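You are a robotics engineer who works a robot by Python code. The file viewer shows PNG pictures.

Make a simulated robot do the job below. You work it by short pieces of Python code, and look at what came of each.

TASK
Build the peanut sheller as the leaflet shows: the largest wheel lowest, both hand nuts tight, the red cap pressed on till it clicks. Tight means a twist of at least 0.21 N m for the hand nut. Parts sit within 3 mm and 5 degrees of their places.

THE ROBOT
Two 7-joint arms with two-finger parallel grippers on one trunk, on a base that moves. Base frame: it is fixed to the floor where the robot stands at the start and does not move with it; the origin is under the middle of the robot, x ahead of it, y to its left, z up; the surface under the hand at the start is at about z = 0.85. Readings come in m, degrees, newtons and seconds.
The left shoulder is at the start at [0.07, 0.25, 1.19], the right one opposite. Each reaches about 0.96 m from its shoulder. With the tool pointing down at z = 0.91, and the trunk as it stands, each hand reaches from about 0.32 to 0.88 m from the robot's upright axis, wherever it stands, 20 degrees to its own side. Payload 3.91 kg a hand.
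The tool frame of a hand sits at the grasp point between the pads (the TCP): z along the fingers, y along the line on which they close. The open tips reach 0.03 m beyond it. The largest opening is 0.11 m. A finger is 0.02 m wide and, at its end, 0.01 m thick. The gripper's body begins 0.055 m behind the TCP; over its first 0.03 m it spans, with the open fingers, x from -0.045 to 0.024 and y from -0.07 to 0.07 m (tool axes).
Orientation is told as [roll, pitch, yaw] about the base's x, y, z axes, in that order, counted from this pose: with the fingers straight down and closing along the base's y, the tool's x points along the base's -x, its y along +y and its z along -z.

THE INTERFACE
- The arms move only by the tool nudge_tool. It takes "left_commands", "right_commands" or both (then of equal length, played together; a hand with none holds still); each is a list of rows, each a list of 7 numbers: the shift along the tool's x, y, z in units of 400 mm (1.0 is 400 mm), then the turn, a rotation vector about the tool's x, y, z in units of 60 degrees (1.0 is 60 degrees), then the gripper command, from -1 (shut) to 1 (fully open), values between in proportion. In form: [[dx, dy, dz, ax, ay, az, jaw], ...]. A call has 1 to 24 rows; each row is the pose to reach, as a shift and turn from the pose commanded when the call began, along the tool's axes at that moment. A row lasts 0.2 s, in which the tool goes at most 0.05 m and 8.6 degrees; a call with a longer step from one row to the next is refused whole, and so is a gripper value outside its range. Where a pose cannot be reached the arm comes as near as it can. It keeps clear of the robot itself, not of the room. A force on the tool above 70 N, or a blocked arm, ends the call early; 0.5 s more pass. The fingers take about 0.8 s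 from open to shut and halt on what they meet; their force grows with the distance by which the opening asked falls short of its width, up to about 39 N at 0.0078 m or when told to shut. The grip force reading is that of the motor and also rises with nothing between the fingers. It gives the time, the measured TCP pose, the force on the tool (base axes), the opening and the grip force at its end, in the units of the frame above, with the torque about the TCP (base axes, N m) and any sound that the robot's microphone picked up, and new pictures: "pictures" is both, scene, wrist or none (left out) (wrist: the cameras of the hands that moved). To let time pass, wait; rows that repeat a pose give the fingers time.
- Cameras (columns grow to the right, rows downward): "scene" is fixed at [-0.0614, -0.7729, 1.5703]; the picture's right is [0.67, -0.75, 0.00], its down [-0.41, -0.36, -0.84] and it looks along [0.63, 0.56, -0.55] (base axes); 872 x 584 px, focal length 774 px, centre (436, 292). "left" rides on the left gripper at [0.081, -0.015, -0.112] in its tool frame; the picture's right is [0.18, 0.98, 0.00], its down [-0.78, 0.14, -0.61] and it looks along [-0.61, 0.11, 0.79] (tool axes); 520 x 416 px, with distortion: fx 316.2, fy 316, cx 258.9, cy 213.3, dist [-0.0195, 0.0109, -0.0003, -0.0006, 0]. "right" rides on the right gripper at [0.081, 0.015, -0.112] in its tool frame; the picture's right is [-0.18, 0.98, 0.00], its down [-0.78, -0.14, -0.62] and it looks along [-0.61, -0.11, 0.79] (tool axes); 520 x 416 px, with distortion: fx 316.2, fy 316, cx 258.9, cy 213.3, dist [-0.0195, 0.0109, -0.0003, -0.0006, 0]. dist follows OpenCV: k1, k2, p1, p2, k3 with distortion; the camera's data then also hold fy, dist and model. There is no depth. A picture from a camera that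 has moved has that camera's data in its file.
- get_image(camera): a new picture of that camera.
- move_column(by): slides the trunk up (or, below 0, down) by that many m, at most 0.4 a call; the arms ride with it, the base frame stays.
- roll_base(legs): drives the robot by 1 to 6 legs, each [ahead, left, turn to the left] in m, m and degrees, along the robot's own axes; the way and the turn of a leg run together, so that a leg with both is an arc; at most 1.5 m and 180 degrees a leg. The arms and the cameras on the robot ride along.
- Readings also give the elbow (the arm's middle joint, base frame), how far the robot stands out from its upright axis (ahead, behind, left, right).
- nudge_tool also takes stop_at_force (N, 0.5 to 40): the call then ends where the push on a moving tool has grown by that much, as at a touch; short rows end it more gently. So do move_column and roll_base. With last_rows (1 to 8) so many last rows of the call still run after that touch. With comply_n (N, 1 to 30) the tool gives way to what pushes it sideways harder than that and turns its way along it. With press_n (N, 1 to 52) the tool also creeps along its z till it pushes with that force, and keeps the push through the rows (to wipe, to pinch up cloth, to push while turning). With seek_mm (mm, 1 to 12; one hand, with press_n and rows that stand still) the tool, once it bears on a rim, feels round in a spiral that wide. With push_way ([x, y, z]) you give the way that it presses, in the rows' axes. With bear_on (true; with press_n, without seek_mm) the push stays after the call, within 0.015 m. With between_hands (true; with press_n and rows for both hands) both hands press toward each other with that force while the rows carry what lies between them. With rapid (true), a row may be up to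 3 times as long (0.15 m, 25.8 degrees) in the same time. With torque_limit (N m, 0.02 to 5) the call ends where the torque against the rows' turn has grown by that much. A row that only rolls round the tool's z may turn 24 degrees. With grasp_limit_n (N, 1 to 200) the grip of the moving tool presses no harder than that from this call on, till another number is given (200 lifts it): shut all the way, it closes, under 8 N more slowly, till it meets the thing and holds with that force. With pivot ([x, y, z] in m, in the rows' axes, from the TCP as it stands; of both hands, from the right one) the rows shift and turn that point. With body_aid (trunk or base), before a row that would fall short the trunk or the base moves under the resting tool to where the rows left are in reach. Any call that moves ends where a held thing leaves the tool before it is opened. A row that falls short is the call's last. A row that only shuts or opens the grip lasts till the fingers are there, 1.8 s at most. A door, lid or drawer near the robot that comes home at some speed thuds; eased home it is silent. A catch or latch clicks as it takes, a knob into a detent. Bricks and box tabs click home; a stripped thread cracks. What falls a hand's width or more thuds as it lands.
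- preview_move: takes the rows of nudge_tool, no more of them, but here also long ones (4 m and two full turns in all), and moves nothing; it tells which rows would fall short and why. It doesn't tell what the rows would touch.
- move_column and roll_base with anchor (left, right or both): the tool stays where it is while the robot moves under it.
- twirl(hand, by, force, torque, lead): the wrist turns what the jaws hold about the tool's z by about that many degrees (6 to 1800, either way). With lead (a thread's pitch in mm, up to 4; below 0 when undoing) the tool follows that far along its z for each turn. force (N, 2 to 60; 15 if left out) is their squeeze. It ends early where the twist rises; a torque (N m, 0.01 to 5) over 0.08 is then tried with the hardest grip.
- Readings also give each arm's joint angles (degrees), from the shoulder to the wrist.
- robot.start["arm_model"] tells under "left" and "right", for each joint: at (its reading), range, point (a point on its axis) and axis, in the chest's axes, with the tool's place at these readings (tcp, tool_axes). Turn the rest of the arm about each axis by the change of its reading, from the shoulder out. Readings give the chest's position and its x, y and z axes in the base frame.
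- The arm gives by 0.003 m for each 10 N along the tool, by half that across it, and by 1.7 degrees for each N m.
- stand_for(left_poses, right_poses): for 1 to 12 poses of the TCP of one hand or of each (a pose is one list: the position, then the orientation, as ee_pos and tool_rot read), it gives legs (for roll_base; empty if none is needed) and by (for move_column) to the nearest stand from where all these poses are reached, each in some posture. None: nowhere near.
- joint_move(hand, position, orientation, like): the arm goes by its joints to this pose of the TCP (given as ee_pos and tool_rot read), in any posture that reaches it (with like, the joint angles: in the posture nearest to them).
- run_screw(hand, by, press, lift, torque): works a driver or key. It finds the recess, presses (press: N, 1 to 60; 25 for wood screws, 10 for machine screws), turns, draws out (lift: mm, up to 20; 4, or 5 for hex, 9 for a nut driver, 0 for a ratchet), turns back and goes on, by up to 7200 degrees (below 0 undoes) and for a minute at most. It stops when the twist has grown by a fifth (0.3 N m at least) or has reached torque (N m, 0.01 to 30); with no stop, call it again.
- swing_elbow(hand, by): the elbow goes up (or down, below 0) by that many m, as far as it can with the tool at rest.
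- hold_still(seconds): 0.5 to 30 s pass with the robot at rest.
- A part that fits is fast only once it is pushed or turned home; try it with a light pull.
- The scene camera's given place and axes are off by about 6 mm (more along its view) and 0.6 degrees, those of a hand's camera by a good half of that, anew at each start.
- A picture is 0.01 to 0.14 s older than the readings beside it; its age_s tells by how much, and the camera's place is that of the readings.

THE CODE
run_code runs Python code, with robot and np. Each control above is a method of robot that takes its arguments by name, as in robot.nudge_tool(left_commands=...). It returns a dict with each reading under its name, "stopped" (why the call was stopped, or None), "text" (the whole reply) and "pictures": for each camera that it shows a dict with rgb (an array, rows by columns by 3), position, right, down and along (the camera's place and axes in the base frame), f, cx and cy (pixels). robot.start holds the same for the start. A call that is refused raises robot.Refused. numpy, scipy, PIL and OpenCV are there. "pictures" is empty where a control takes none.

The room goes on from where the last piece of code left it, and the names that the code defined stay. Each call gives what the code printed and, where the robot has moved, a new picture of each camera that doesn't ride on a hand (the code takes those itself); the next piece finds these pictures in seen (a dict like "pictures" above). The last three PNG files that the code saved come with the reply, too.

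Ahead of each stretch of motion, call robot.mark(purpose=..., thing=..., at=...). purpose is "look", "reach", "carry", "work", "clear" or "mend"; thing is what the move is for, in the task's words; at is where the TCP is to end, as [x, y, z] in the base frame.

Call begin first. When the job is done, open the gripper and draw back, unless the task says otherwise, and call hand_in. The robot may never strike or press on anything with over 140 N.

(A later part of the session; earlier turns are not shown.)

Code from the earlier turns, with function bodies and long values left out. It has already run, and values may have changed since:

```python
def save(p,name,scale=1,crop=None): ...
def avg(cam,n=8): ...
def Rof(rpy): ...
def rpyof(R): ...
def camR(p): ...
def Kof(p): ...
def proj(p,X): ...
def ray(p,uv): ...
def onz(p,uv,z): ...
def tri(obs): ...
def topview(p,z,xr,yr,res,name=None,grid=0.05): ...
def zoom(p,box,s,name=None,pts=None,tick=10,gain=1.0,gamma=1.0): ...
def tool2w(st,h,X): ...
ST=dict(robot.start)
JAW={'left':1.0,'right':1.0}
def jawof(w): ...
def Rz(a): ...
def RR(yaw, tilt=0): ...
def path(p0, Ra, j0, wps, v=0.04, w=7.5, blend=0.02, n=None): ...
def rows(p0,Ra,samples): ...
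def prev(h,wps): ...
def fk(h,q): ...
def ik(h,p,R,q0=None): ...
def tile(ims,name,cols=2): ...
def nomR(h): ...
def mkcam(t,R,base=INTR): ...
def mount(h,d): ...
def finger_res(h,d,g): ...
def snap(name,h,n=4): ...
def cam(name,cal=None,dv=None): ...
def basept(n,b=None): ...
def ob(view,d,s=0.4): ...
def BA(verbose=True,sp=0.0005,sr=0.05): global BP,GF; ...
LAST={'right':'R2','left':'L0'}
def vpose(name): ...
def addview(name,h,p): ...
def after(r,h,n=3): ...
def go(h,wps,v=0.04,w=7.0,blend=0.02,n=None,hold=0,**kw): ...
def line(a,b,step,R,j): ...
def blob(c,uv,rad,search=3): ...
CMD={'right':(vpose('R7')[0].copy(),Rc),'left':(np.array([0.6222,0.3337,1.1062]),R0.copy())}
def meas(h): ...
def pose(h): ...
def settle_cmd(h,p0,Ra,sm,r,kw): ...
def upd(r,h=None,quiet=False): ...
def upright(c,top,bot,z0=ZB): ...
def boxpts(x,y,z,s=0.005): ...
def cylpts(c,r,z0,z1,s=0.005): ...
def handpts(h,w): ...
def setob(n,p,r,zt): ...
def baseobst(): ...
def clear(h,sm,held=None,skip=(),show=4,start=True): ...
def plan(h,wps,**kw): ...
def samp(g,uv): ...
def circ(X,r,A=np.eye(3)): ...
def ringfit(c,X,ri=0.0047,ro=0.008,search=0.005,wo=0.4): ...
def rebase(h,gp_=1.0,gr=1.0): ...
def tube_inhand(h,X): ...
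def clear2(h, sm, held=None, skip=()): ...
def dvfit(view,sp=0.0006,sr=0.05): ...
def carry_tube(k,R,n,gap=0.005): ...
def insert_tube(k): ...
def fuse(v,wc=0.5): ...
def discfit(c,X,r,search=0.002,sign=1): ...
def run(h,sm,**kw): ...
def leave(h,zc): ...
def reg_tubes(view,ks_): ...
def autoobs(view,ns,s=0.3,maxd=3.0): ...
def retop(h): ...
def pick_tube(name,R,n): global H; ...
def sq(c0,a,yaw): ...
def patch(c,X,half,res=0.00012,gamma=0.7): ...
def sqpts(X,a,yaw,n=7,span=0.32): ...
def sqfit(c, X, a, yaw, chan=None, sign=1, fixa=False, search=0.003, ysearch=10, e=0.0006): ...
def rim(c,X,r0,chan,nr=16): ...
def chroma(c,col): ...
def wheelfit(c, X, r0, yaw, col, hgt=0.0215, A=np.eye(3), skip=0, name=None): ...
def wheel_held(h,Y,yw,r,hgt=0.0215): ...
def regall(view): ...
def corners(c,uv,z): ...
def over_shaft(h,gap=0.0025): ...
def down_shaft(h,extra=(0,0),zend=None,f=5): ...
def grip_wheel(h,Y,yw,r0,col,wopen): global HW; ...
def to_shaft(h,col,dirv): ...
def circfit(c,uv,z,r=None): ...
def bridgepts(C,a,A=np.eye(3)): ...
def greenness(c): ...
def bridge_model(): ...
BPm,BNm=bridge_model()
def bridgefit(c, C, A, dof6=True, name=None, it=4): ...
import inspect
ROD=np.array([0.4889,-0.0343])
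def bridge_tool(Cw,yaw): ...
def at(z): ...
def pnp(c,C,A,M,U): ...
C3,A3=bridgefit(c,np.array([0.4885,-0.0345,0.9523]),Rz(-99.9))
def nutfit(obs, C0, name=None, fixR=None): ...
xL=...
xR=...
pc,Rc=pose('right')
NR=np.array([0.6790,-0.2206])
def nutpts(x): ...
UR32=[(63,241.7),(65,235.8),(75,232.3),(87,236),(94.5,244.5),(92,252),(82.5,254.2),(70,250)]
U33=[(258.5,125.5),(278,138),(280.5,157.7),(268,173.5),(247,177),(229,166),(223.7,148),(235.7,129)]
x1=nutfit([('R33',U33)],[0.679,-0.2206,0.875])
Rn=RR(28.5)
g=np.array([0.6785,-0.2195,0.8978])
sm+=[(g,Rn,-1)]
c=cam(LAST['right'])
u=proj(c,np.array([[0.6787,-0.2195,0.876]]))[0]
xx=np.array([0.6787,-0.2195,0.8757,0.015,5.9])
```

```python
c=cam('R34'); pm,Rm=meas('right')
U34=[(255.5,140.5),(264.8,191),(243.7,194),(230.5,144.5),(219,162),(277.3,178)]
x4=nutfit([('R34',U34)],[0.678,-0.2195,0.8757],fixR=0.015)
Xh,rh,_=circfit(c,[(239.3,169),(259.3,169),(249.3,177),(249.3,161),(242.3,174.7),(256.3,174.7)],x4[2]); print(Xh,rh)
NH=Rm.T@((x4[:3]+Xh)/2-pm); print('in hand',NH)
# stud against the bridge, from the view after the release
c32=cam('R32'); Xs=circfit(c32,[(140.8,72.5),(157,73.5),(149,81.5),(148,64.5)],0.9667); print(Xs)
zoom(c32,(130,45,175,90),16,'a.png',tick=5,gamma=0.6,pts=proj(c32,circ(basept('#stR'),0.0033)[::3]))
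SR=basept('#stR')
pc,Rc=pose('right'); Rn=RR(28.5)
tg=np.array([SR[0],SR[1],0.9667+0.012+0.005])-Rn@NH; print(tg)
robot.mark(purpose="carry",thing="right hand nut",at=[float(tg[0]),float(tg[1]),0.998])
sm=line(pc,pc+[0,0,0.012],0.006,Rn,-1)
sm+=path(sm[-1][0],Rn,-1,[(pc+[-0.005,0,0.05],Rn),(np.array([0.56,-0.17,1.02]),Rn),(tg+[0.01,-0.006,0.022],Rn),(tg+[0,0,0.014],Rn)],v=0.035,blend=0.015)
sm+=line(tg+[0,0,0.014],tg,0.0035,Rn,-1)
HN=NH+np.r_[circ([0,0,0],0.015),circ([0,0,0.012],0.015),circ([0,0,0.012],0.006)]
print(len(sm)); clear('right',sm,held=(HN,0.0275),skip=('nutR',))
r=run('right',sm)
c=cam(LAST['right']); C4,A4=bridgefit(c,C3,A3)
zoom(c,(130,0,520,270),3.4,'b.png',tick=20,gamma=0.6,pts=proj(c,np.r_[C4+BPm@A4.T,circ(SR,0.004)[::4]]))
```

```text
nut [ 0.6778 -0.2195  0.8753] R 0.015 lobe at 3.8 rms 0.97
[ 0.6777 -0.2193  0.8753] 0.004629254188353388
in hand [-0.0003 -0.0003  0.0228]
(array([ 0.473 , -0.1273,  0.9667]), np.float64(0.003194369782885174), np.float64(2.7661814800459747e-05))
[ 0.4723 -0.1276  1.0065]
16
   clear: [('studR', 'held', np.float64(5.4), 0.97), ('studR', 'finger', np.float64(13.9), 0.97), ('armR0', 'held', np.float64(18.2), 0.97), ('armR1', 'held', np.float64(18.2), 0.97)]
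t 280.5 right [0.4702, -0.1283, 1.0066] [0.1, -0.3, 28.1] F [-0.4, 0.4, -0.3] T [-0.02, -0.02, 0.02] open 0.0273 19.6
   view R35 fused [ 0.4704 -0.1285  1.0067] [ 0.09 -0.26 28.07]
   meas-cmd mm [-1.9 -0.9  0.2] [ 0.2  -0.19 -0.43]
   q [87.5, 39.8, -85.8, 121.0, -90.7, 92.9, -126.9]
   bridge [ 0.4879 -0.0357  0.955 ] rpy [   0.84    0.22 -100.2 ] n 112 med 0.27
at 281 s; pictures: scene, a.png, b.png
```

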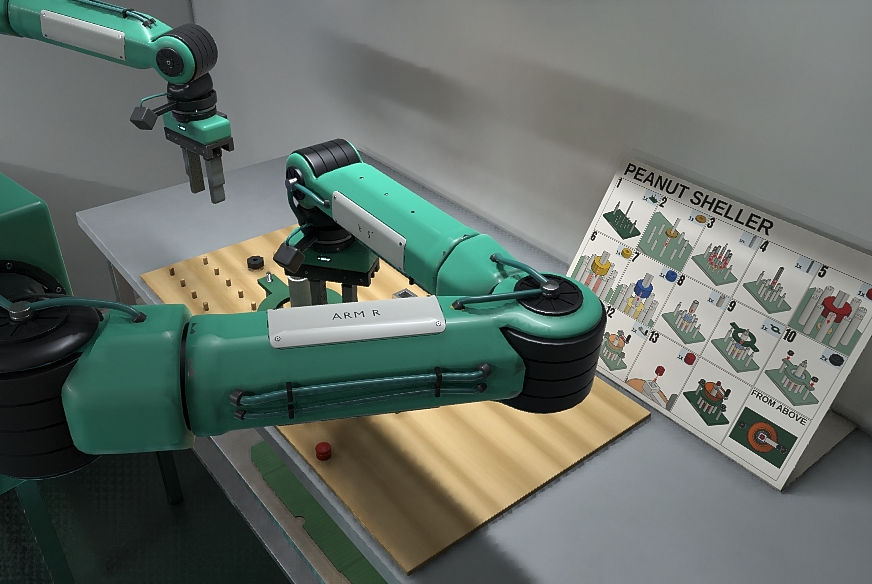

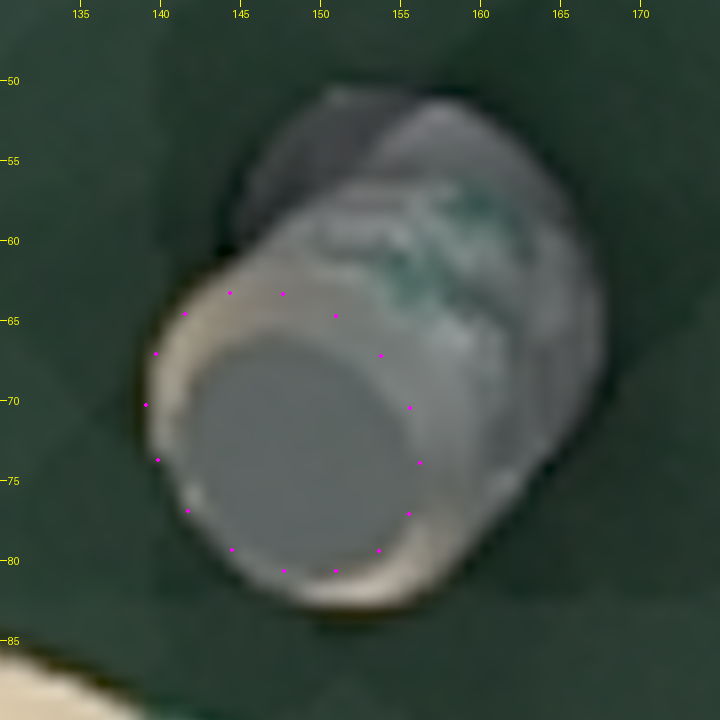

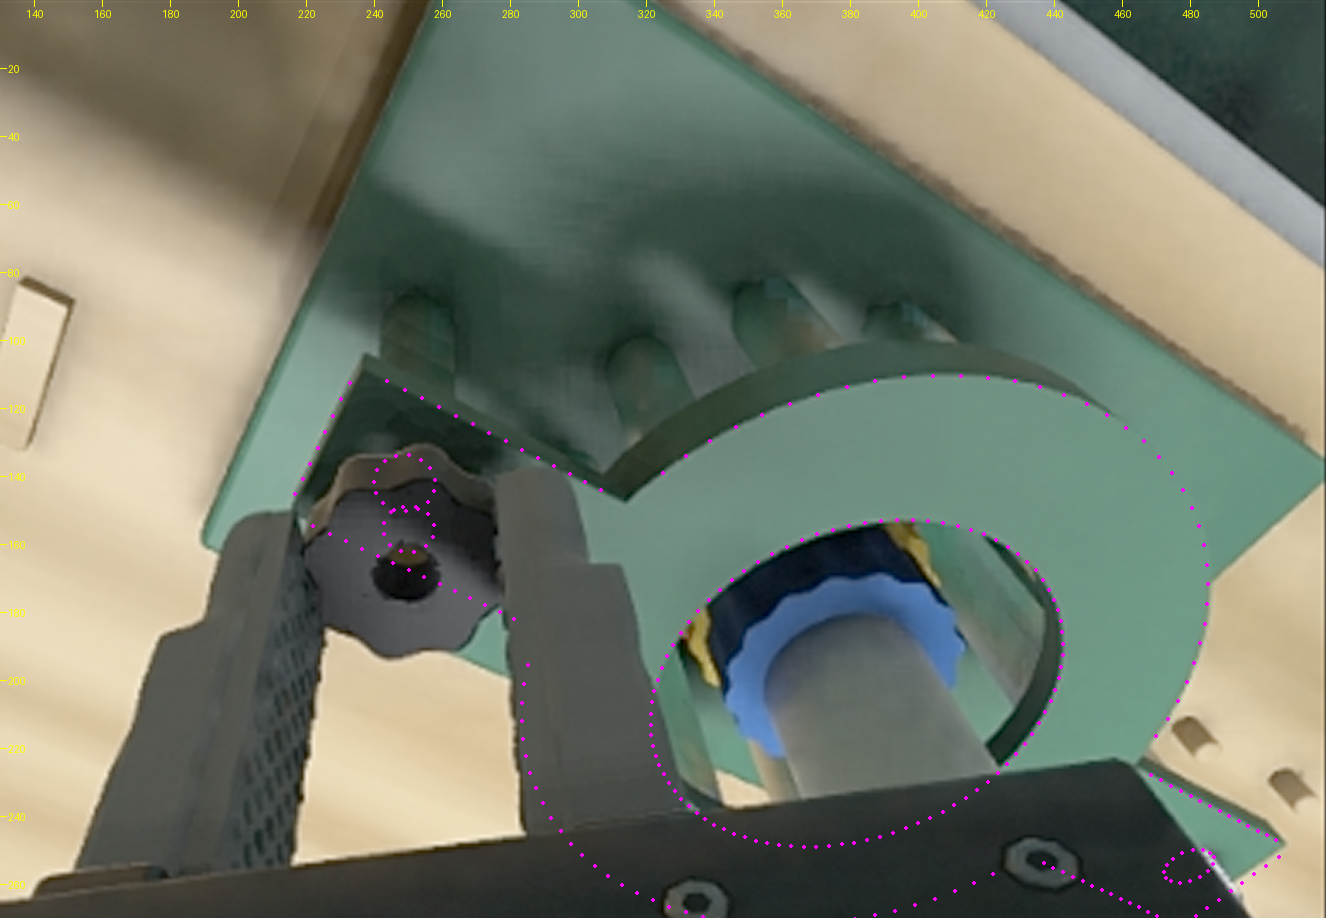

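```python
c=cam('R35'); pm,Rm=meas('right')
for z in (0.953,0.954,0.955):
    C4,A4=bridgefit(c,np.array([0.4885,-0.035,z]),Rz(-100.15),dof6=False); print('   stud',(C4+A4@[0.095,0,0])[:2]+[0.0005,0.0005])
Xh,rh,_=circfit(c,[(239.3,169),(259.3,169),(249.3,177),(249.3,161),(242.3,174.7),(256.3,174.7)],pm[2]-NH[2]); print('nut',Xh,pm+Rm@NH, 'boss',pm+Rm@(NH+[0,0,0.016]))
ft=SR.copy(); ft[2]=0.8747
zoom(c,(205,75,315,200),8,'a.png',tick=10,gamma=0.55,pts=proj(c,np.r_[C4+BPm@A4.T,circ(ft,0.008)[::3]]))
snap('L53','left',3); c=cam('L53'); print(proj(c,SR[None]))
```

```text
bridge [ 0.4884 -0.0345  0.953 ] rpy [ -0.     0.   -99.98] n 111 med 0.47
   stud [ 0.4725 -0.1276]
   bridge [ 0.488  -0.0354  0.954 ] rpy [  -0.      0.   -100.03] n 111 med 0.26
   stud [ 0.4719 -0.1284]
   bridge [ 0.4879 -0.0358  0.955 ] rpy [   0.     -0.   -100.32] n 112 med 0.24
   stud [ 0.4714 -0.1288]
nut [ 0.4708 -0.1284  0.9839] [ 0.4709 -0.1285  0.9839] boss [ 0.4709 -0.1285  0.9679]
[[-469.906  -124.8842]]
at 281 s; pictures: a.png
```

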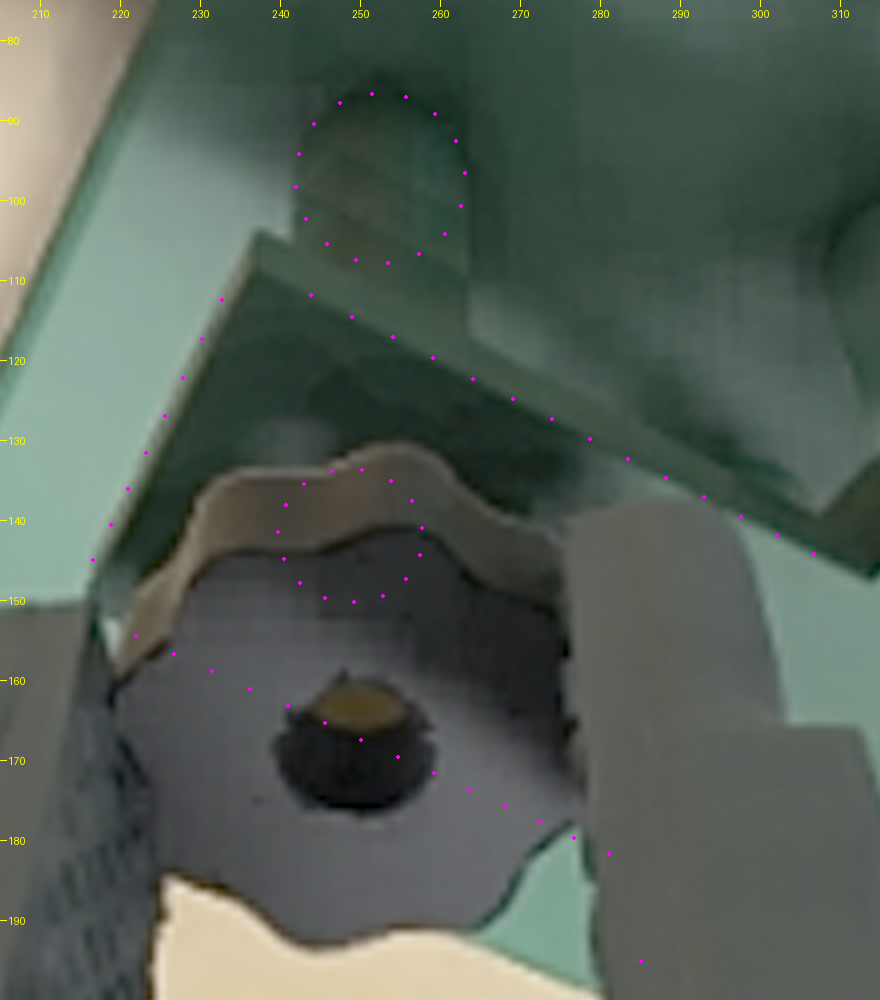

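```python
pc,Rc=pose('right'); q=pc+np.array([0.0009,0.0004,0])
sm=[(q,Rc,-1),(q,Rc,-1)]+line(q,q-[0,0,0.012],0.001,Rc,-1)
r=run('right',sm,stop_at_force=5); print(r['stopped'])
c=cam(LAST['right']); pm,Rm=meas('right')
C4,A4=bridgefit(c,np.array([0.4885,-0.035,0.9536]),Rz(-100.15),dof6=False); print('   stud',(C4+A4@[0.095,0,0])[:2]+[0.0005,0.0005],'nut',pm+Rm@NH)
zoom(c,(205,85,315,205),8,'a.png',tick=10,gamma=0.55,pts=proj(c,np.r_[C4+BPm@A4.T,circ(ft,0.008)[::3]]))
```

```text
t 283.5 right [0.4723, -0.1277, 0.9964] [-0.1, -0.2, 28.0] F [-2.2, -3.4, -0.6] T [0.0, -0.03, -0.02] open 0.0273 18.8
    ["stopped in row 12 (right hand): the force on the tool changed by as much as was asked; the commanded pose now lies on the row's line, as far along as the tool got"]
   view R36 fused [ 0.4725 -0.1282  0.9972] [-0.13 -0.18 28.07]
   meas-cmd mm [-0.7 -1.   0. ] [-0.03 -0.22 -0.43]
   q [86.8, 39.4, -86.4, 120.7, -91.7, 92.6, -126.9]
stopped in row 12 (right hand): the force on the tool changed by as much as was asked; the commanded pose now lies on the row's line, as far along as the tool got
   bridge [ 0.4892 -0.0358  0.9536] rpy [   0.      0.   -100.14] n 107 med 0.29
   stud [ 0.4729 -0.1288] nut [ 0.473  -0.1284  0.9745]
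at 284 s; pictures: scene, a.png
```

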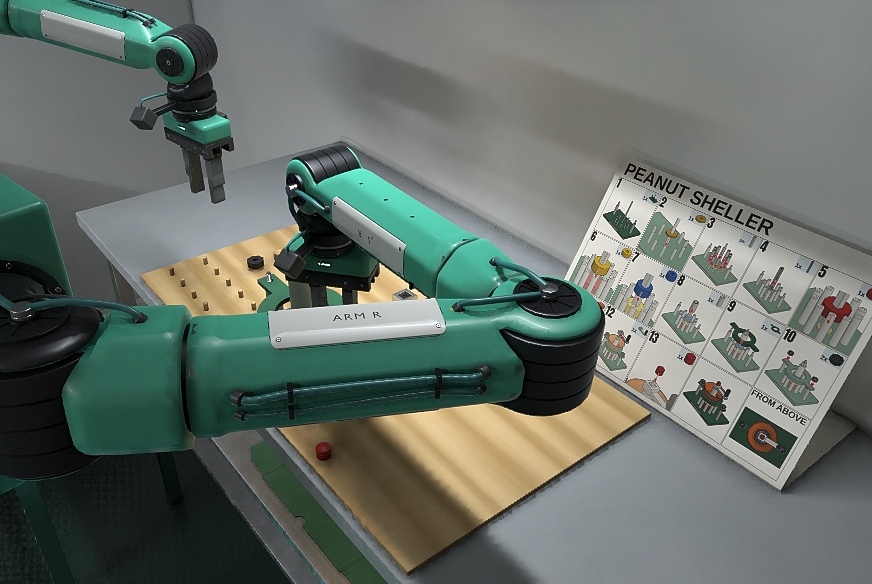

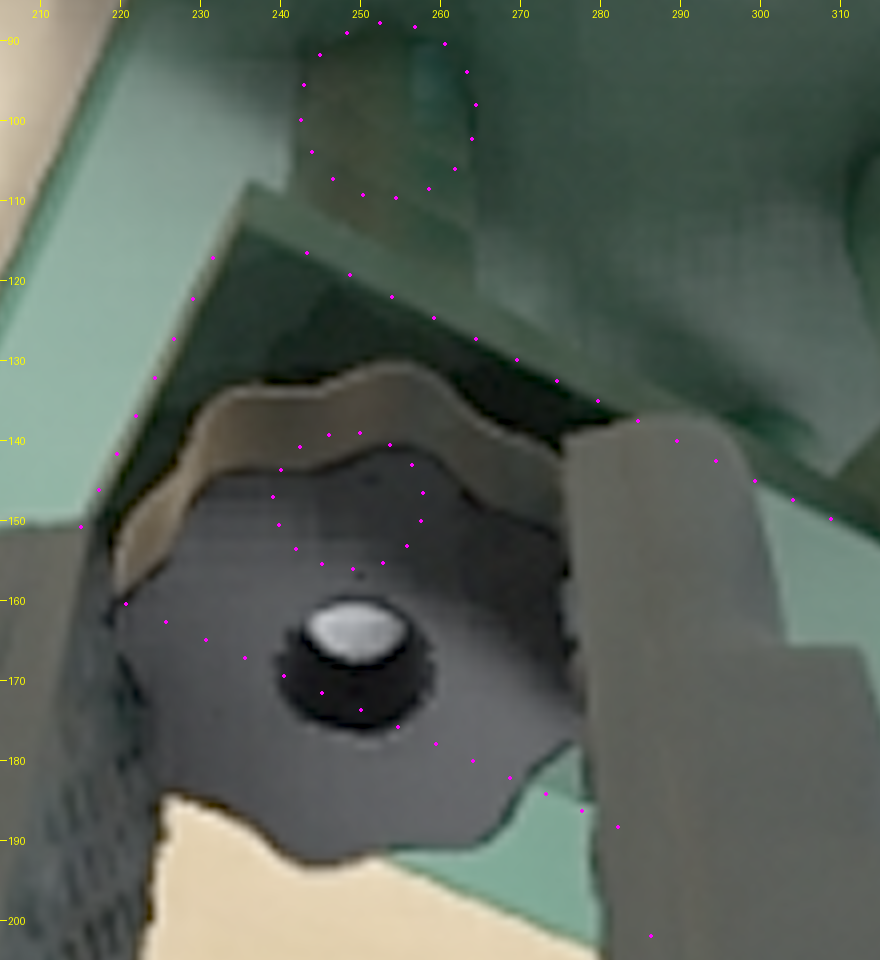

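```python
pc,Rc=pose('right'); q=pc+np.array([-0.0003,-0.0005,-0.0005])
sm=[(q,Rc,-1)]+line(q,q-[0,0,0.007],0.001,Rc,-1)
r=run('right',sm,stop_at_force=6); print(r['stopped'])
c=cam(LAST['right']); pm,Rm=meas('right')
C4,A4=bridgefit(c,np.array([0.4885,-0.035,0.9536]),Rz(-100.15),dof6=False); print('   stud',(C4+A4@[0.095,0,0])[:2]+[0.0005,0.0005],'nut',pm+Rm@NH)
zoom(c,(205,85,315,205),8,'a.png',tick=10,gamma=0.55,pts=proj(c,np.r_[C4+BPm@A4.T,circ(ft,0.008)[::3]]))
```

```text
t 285.1 right [0.4723, -0.1278, 0.9964] [-0.1, -0.3, 28.0] F [-1.8, 2.0, -1.3] T [0.0, 0.0, -0.02] open 0.0273 19.2
    ["stopped in row 5 (right hand): the force on the tool changed by as much as was asked; the commanded pose now lies on the row's line, as far along as the tool got"]
   view R37 fused [ 0.4725 -0.1283  0.9972] [-0.09 -0.23 28.09]
   meas-cmd mm [-0.4 -0.6  0.5] [ 0.03 -0.25 -0.41]
   q [86.7, 39.6, -86.3, 120.8, -91.7, 92.6, -127.0]
stopped in row 5 (right hand): the force on the tool changed by as much as was asked; the commanded pose now lies on the row's line, as far along as the tool got
   bridge [ 0.4892 -0.0359  0.9536] rpy [  -0.      0.   -100.15] n 108 med 0.48
   stud [ 0.4729 -0.1289] nut [ 0.473  -0.1284  0.9745]
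at 285 s; pictures: scene, a.png
```

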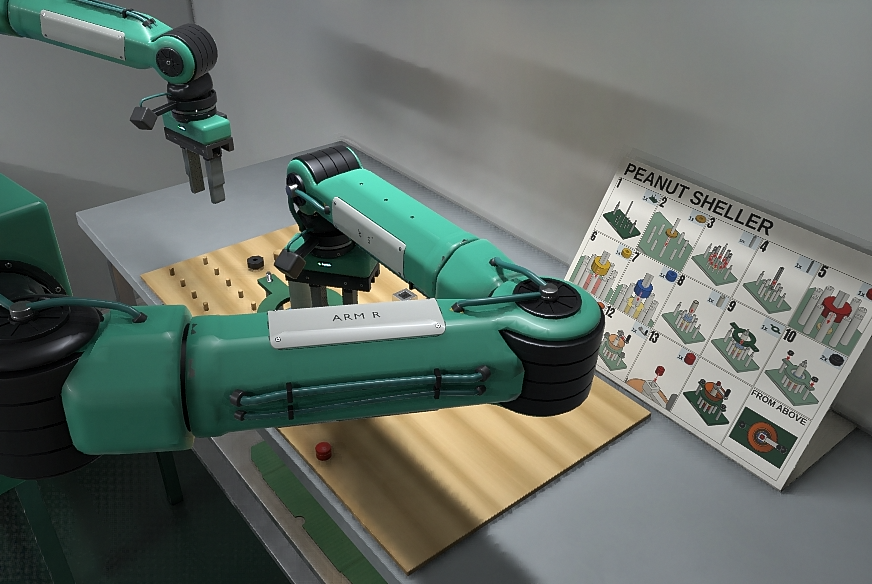

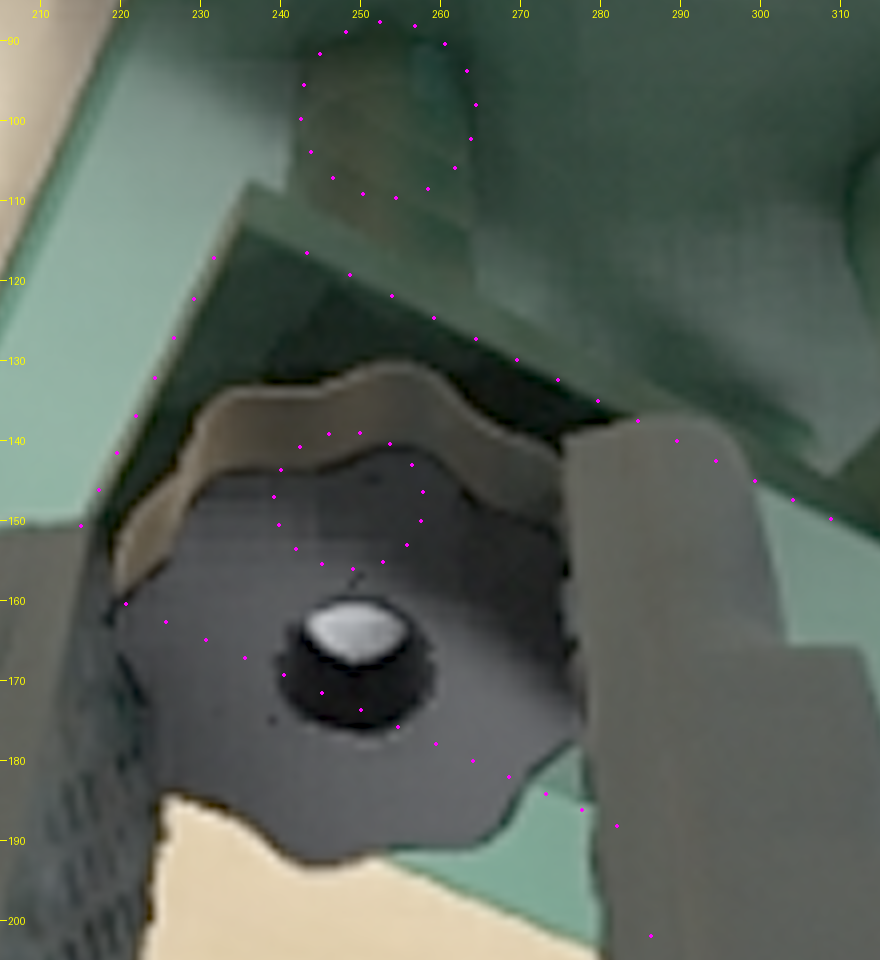

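```python
pm,Rm=meas('right')
robot.mark(purpose="work",thing="right hand nut",at=[float(pm[0]),float(pm[1]),0.992])
r=robot.twirl(hand='right',by=360,force=15,torque=0.32,lead=1.25)
print(r['text']); after(r,'right')
c=cam(LAST['right']); zoom(c,(150,60,400,260),4.5,'a.png',tick=10,gamma=0.55)
```

```text
t: 302.2
left_ee_pos: [0.5155, 0.2107, 1.0692]
left_tool_rot: [-0.1, 0.0, -0.3]
left_contact_force: [0.1, 0.4, -0.7]
left_mean force: [0.01, -0.13, 0.08]
left_wrist_torque: [0.02, 0.04, -0.01]
left_opening: 0.044
left_grasp_force: 0.1
left_joint angles: [119.0, 46.4, -114.4, 115.0, 106.7, -79.5, 62.7]
left_elbow: [0.3253, 0.5257, 1.3218]
right_ee_pos: [0.4724, -0.1287, 0.9954]
right_tool_rot: [0.2, -0.2, -151.8]
right_contact_force: [-0.1, 0.0, -0.9]
right_mean force: [-0.15, 0.14, 0.15]
right_wrist_torque: [-0.02, -0.04, 0.02]
right_opening: 0.0424
right_grasp_force: 0.0
right_joint angles: [76.5, 38.3, -74.9, 120.7, -96.0, 101.1, 52.2]
right_elbow: [0.3889, -0.4813, 1.1188]
trunk travel left (down, up): [-0.624, 0.316]
robot x, y, heading: [-0.0015, -0.001, -0.0]
stands out: [0.576, 0.29, 0.607, 0.558]
chest position: [0.0055, -0.0003, 1.1886]
chest axes: [[1.0, 0.0, -0.0038], [0.0, 1.0, -0.0002], [0.0038, 0.0002, 1.0]]
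fingers rolled: 360.0
strokes: 3
t 302.2 right [0.4724, -0.1287, 0.9954] [0.2, -0.2, -151.8] F [-0.1, 0.0, -0.9] T [-0.02, -0.04, 0.02] open 0.0424 0.0
    ['fingers rolled: 360.0', 'strokes: 3']
   view R38 fused [ 0.4724 -0.1278  0.9955] [   0.06   -0.16 -151.77]
at 302 s; pictures: scene, a.png
```

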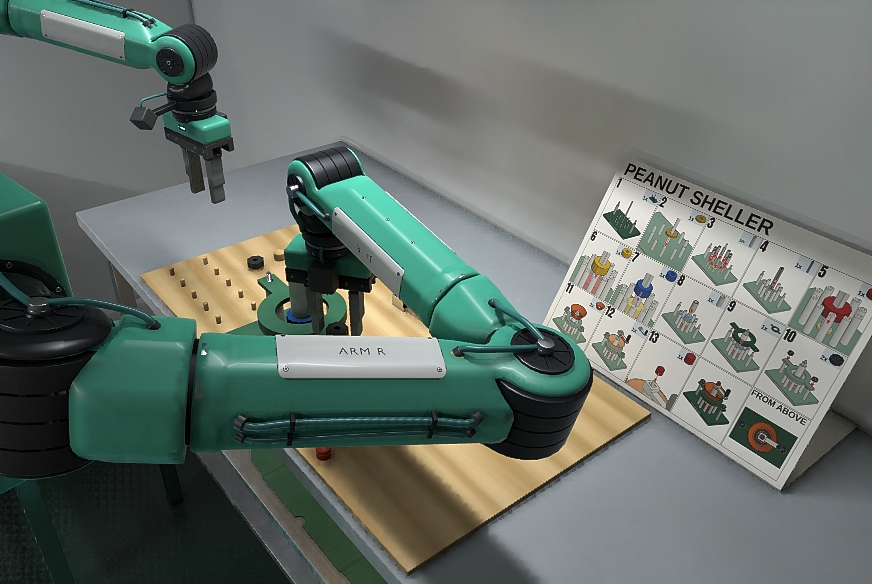

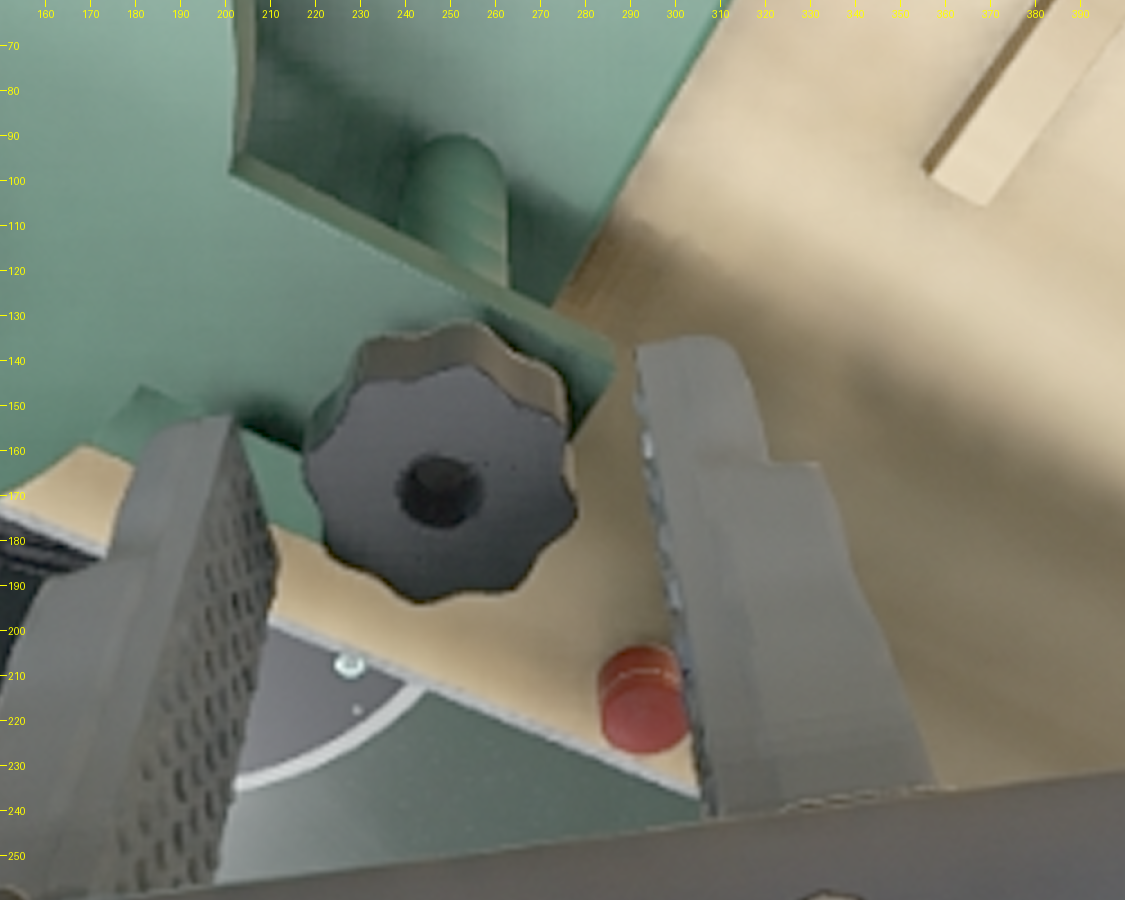

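```python
tile([zoom(cam('R37'),(232,150,267,185),16,tick=5,gamma=0.45),zoom(cam('R38'),(230,151,265,186),16,tick=5,gamma=0.45)],'a.png')
c=cam('R38'); Xh,rh,_=circfit(c,[(238,169.3),(257.6,169.3),(248,177.2),(248,161.2)],0.973); print(Xh,rh)
c37=cam('R37'); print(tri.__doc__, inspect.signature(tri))
for z in (0.9725,0.9735,0.9745): print(z,onz(c,np.array([[247.8,169.2]]),z),onz(c37,np.array([[249.3,168.5]]),z))
C5,A5=bridgefit(c,np.array([0.4885,-0.035,0.9536]),Rz(-100.15),dof6=False,name='b.png')
```

```text
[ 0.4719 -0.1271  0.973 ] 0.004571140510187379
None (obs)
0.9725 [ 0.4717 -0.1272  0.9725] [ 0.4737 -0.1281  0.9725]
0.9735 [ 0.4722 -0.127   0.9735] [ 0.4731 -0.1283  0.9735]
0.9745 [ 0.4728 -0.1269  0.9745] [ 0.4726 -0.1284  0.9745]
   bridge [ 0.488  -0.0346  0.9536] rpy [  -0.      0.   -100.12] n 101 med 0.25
at 302 s; pictures: a.png, b.png
```

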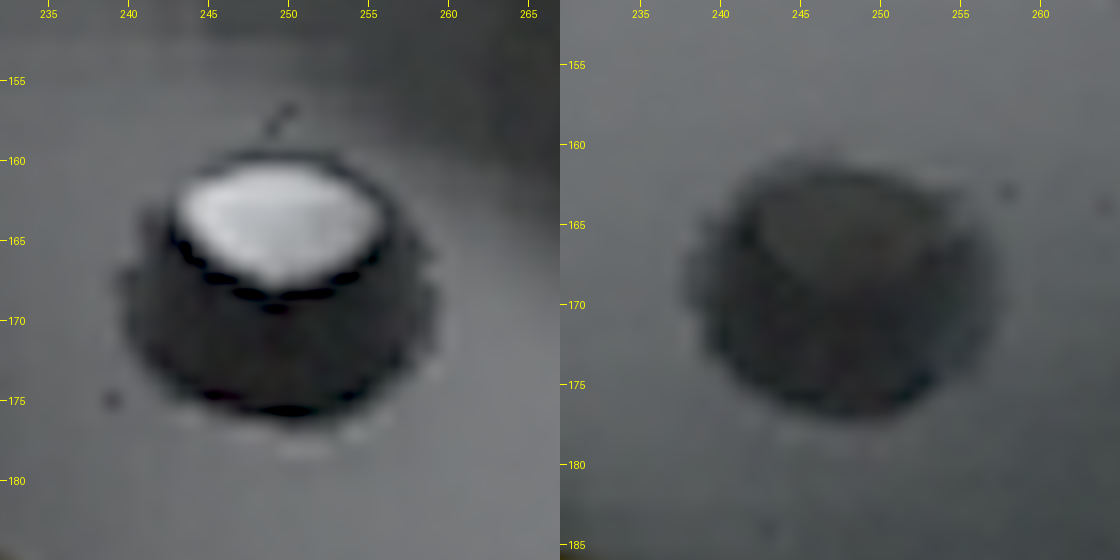

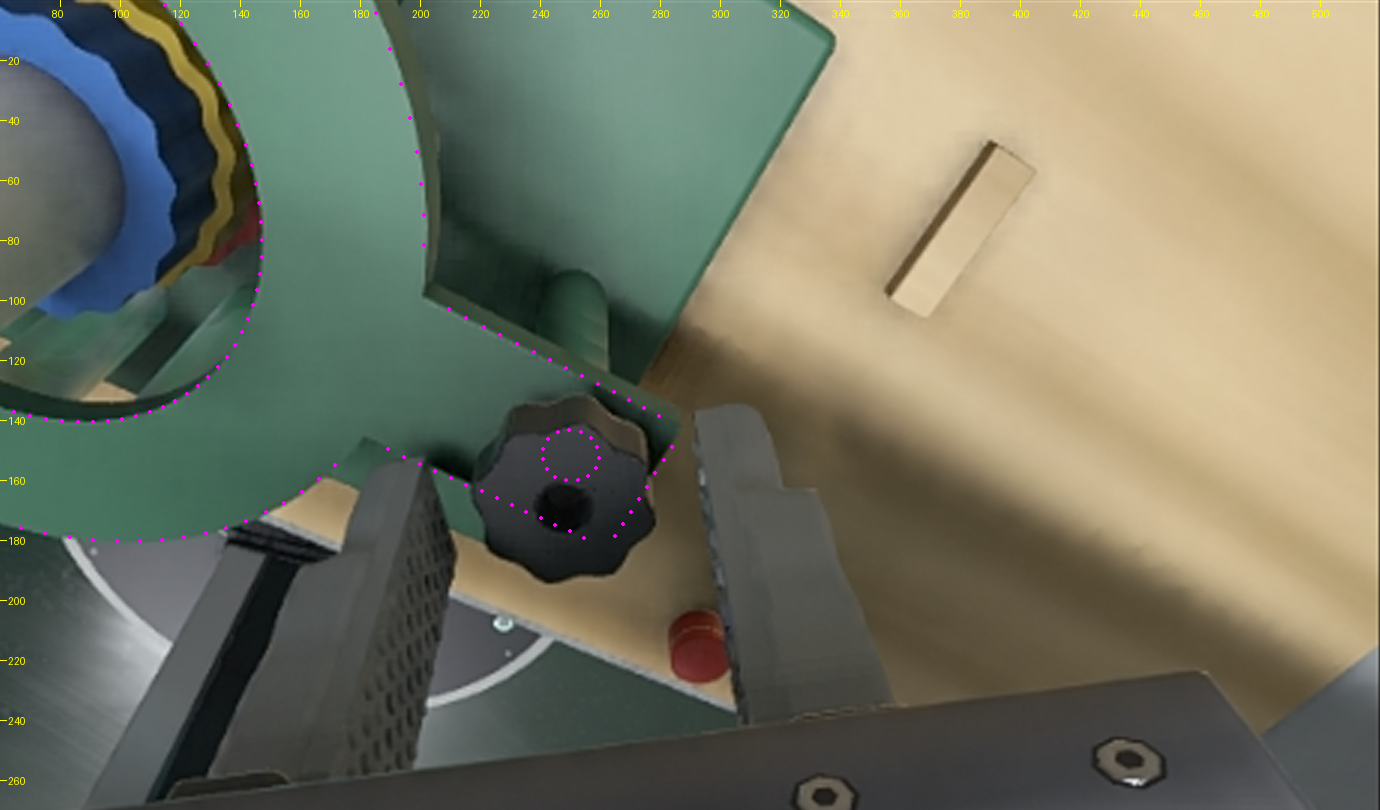

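```python
r=robot.twirl(hand='right',by=1620,force=15,torque=0.32,lead=1.25)
after(r,'right'); print(ST['right_joint angles'])
c=cam(LAST['right']); zoom(c,(150,60,400,260),4.5,'a.png',tick=10,gamma=0.55)
```

```text
t 384.1 right [0.4728, -0.1273, 0.9936] [0.1, 0.6, -132.6] F [-0.3, 0.3, 0.3] T [0.03, -0.02, -0.01] open 0.042 0.1
    ['fingers rolled: 1112.0', 'strokes: 10', 'stopped: the twist at the wrist rose to the torque asked for']
   view R39 fused [ 0.4725 -0.1268  0.9935] [   0.03    0.69 -132.58]
[70.4, 37.1, -68.2, 121.1, -99.4, 105.4, 32.1]
at 384 s; pictures: scene, a.png
```

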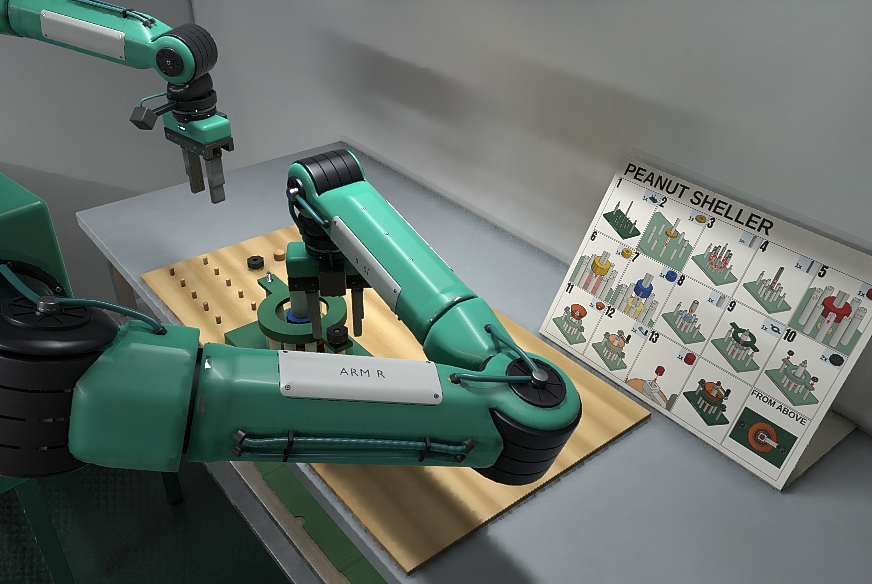

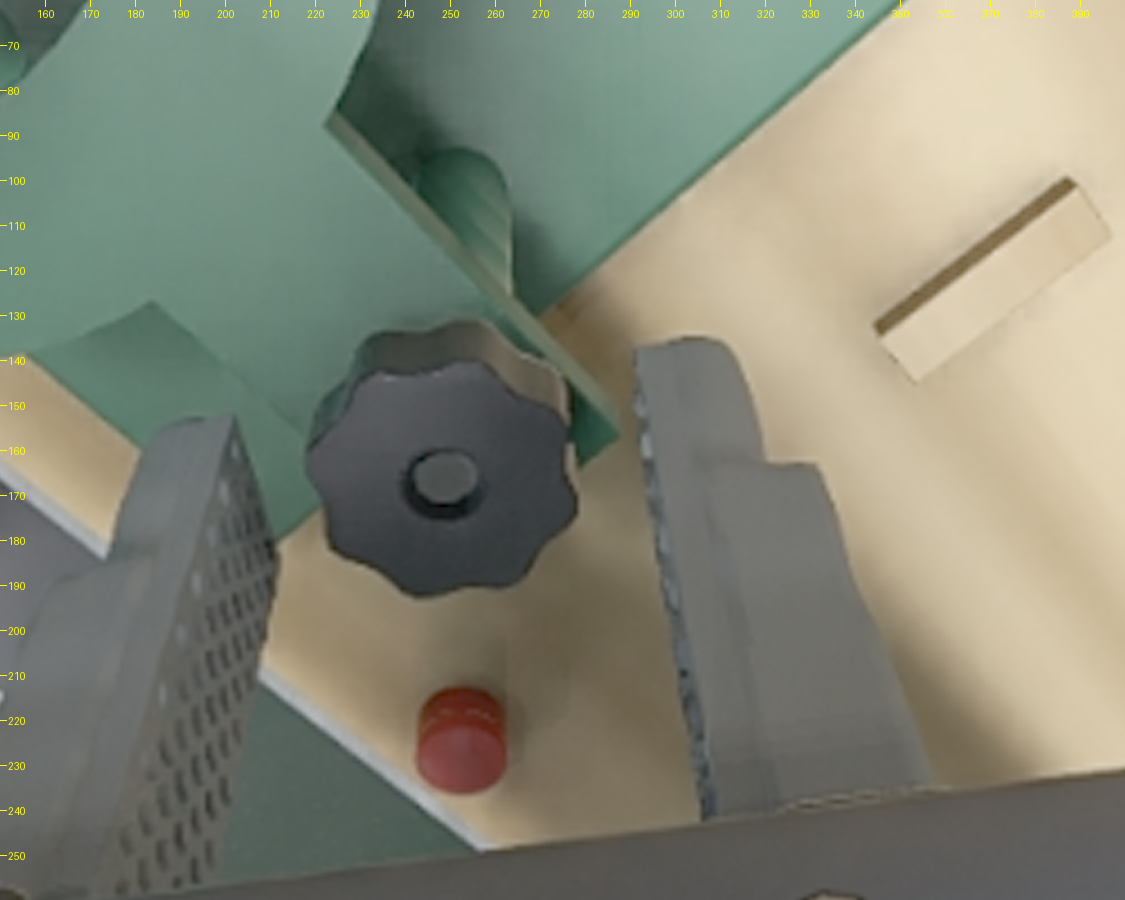

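```python
pm,Rm=meas('right'); CMD['right']=(pm.copy(),Rm.copy()); JAW['right']=jawof(0.042)
c=cam('R39'); C5,A5=bridgefit(c,np.array([0.4885,-0.035,0.9536]),Rz(-100.15),dof6=False)
for z in (0.968,0.969,0.970): print(z,onz(c,np.array([[248.3,167.5]]),z),(C5+A5@[0.095,0,0])[:2])
snap('Sy','scene',6); s=cam('Sy')
ims=[zoom(s,(295,195,385,275),7,tick=10,gamma=0.8)]
for v in ['L0','L34','L38','R21']:
    cc=cam(v); u=proj(cc,np.array([[0.765,0.18,0.89]]))[0]; print(v,u,vpose(v)[0],rpyof(vpose(v)[1]))
    ims.append(zoom(cc,(u[0]-70,u[1]-62,u[0]+70,u[1]+62),4.5,tick=20,gamma=0.8))
ims.append(zoom(s,(570,280,660,360),7,tick=10,gamma=0.8))
tile(ims,'a.png',cols=3)
```

```text
bridge [ 0.4884 -0.0339  0.9536] rpy [  -0.     -0.   -100.23] n 81 med 0.28
0.968 [ 0.4716 -0.1267  0.968 ] [ 0.4715 -0.1273]
0.969 [ 0.472  -0.1264  0.969 ] [ 0.4715 -0.1273]
0.97 [ 0.4725 -0.126   0.97  ] [ 0.4715 -0.1273]
L0 [114.7655 170.2534] [0.622  0.3321 1.1064] [ 0.0754  0.0179 -0.0662]
L34 [290.1911 209.6794] [0.6345 0.1434 1.0482] [ 0.0906  0.0636 -9.8162]
L38 [463.6623 262.8403] [0.7086 0.0243 0.9219] [-0.155  -0.0673 -0.7833]
R21 [469.6619 246.5958] [ 0.5062 -0.0857  1.0921] [-0.1179  0.1858  3.542 ]
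at 384 s; pictures: a.png
```

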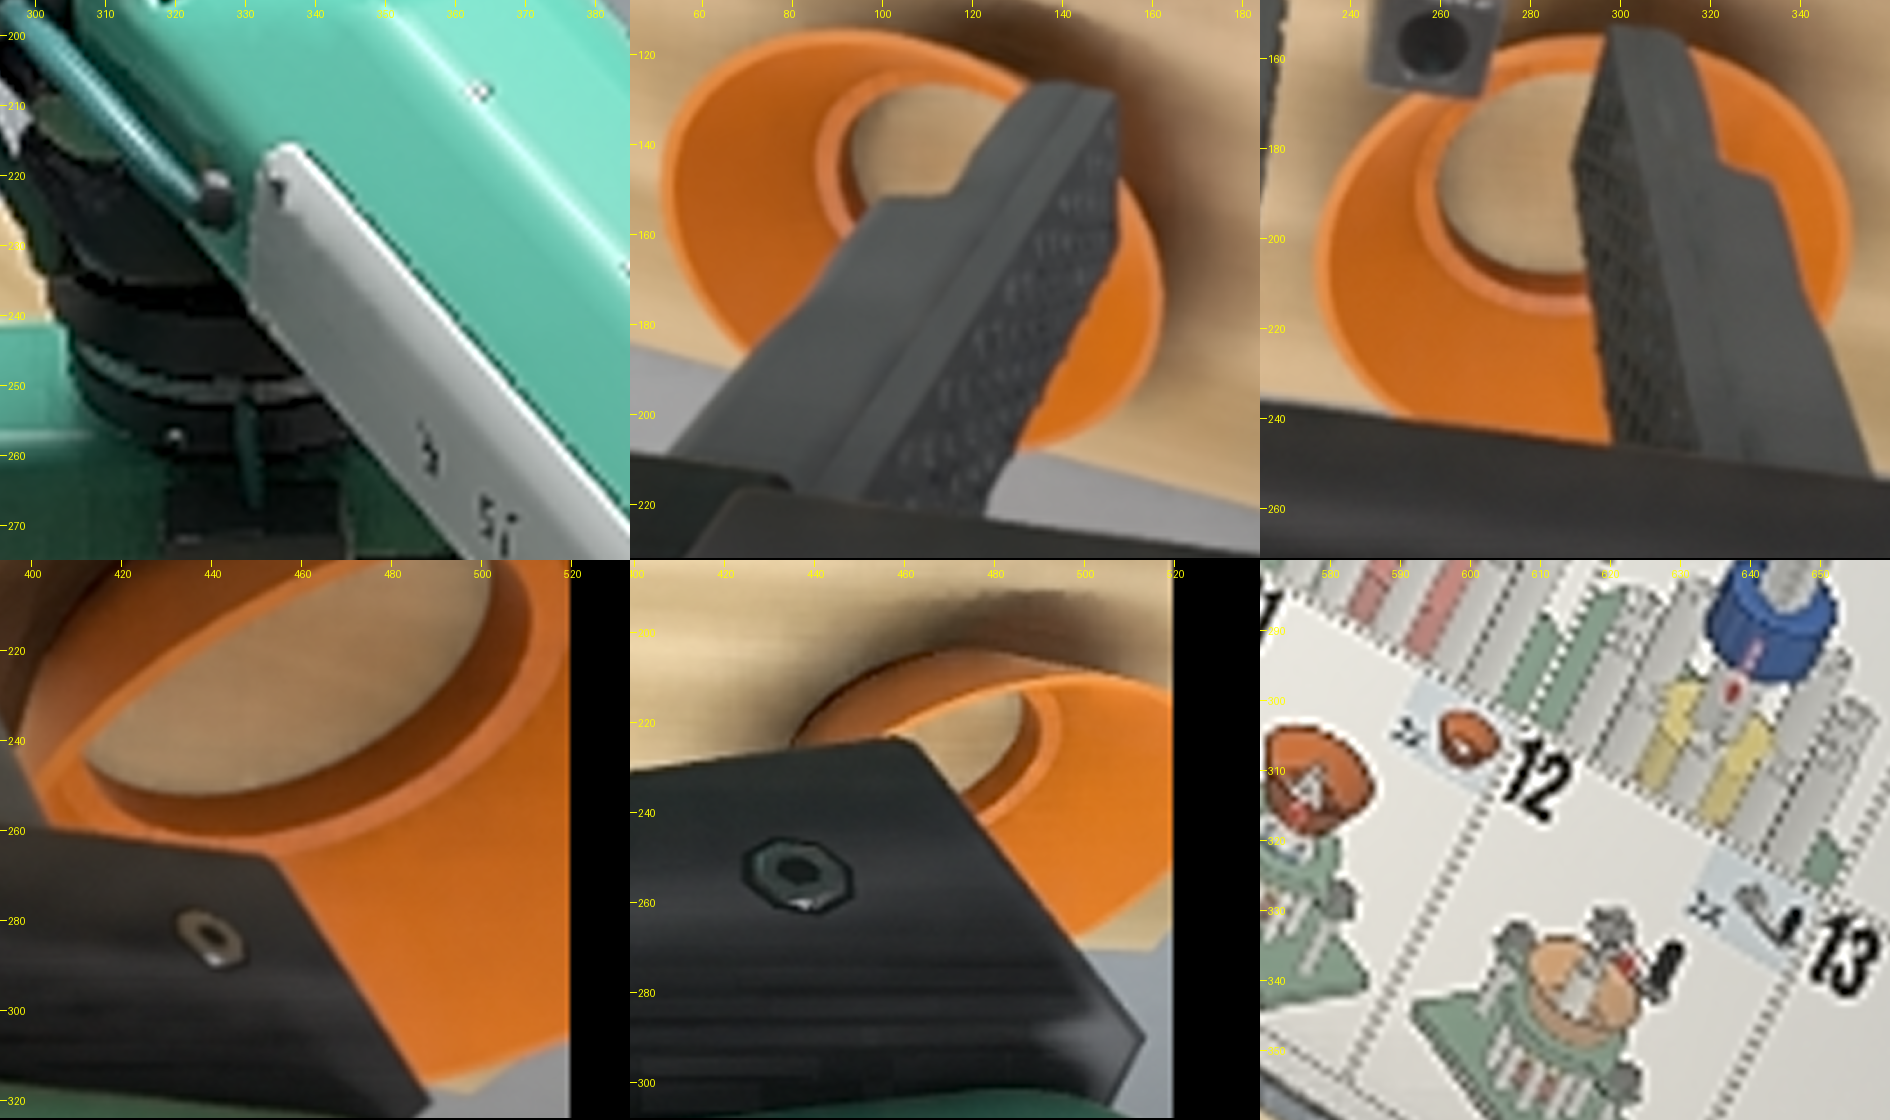

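```python
def run2(smL,smR,**kw):
    n=max(len(smL),len(smR)); smL=smL+[smL[-1]]*(n-len(smL)); smR=smR+[smR[-1]]*(n-len(smR))
    a=pose('left'); b=pose('right'); cm=dict(left_commands=rows(*a,smL),right_commands=rows(*b,smR))
    t=robot.preview_move(**cm)['text']; assert t=='every row is in reach',t
    r=robot.nudge_tool(**cm,**kw); after(r,None); print(r['stopped'])
    for h,sm,(p_,R_) in(('left',smL,a),('right',smR,b)):
        JAW[h]=sm[-1][2]; settle_cmd(h,p_,R_,sm,r,kw); print('   q',ST[h+'_joint angles'])
    return r
setob('nutR',SR[:2],0.015,0.9695)
pc,Rc=pose('right')
smR=plan('right',[(pc+[0,0,0.022],Rc),(pc+[0.04,-0.025,0.03],RR(-122)),(np.array([0.63,-0.19,1.0]),RR(-98),jawof(0.046))],v=0.03,blend=0.012)
clear('right',smR)
NL=np.array([0.6033,0.2372]); Rn=RR(9.7)
smL=plan('left',[(np.array([*NL,0.97]),Rn,jawof(0.044)),(np.array([*NL,0.93]),Rn)],v=0.032,blend=0.02)+line([*NL,0.93],[*NL,0.915],0.005,Rn,jawof(0.044))
clear('left',smL); print(len(smL),len(smR))
robot.mark(purpose="reach",thing="left hand nut",at=[float(NL[0]),float(NL[1]),0.898])
r=run2(smL,smR)
c=cam(LAST['left']); xL[3]=0.015; xL[2]=0.8755
u=proj(c,xL[None,:3])[0]; zoom(c,(u[0]-60,u[1]-55,u[0]+60,u[1]+55),8,'a.png',tick=10,gamma=0.6,pts=proj(c,nutpts(xL)))
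```

```text
clear: [('nutR', 'finger', np.float64(9.6), 0.0), ('studR', 'finger', np.float64(18.0), 0.05), ('armR1', 'finger', np.float64(23.6), 0.0), ('armR0', 'finger', np.float64(23.6), 0.0)]
   clear: [('nutL', 'finger', np.float64(12.7), 0.95), ('shaftpeg', 'finger', np.float64(56.5), 0.95), ('hopper', 'finger', np.float64(79.6), 0.95), ('armL1', 'body', np.float64(116.4), 0.95)]
10 8
t 386.5 left [0.6033, 0.2363, 0.9148] [0.2, 0.0, 9.3] F [-0.6, -0.3, 0.0] T [0.0, 0.02, 0.01] open 0.044 0.1
t 386.5 right [0.6308, -0.1894, 0.9998] [0.2, 0.0, -97.7] F [0.3, -0.3, 1.0] T [0.03, 0.0, 0.0] open 0.0456 0.0
   view L49 fused [0.6033 0.2354 0.9151] [ 0.12 -0.09  9.27]
   view R40 fused [ 0.6303 -0.1895  1.0004] [  0.14  -0.03 -97.69]
None
   meas-cmd mm [ 0.  -1.8  0.1] [ 0.14 -0.07 -0.43]
   q [103.2, 40.8, -120.8, 98.4, 96.9, -66.8, 62.8]
   meas-cmd mm [0.3 0.5 0.4] [-0.05 -0.13  0.31]
   q [80.1, 37.1, -75.3, 93.2, -97.9, 98.9, -27.8]
at 386 s; pictures: scene, a.png
```

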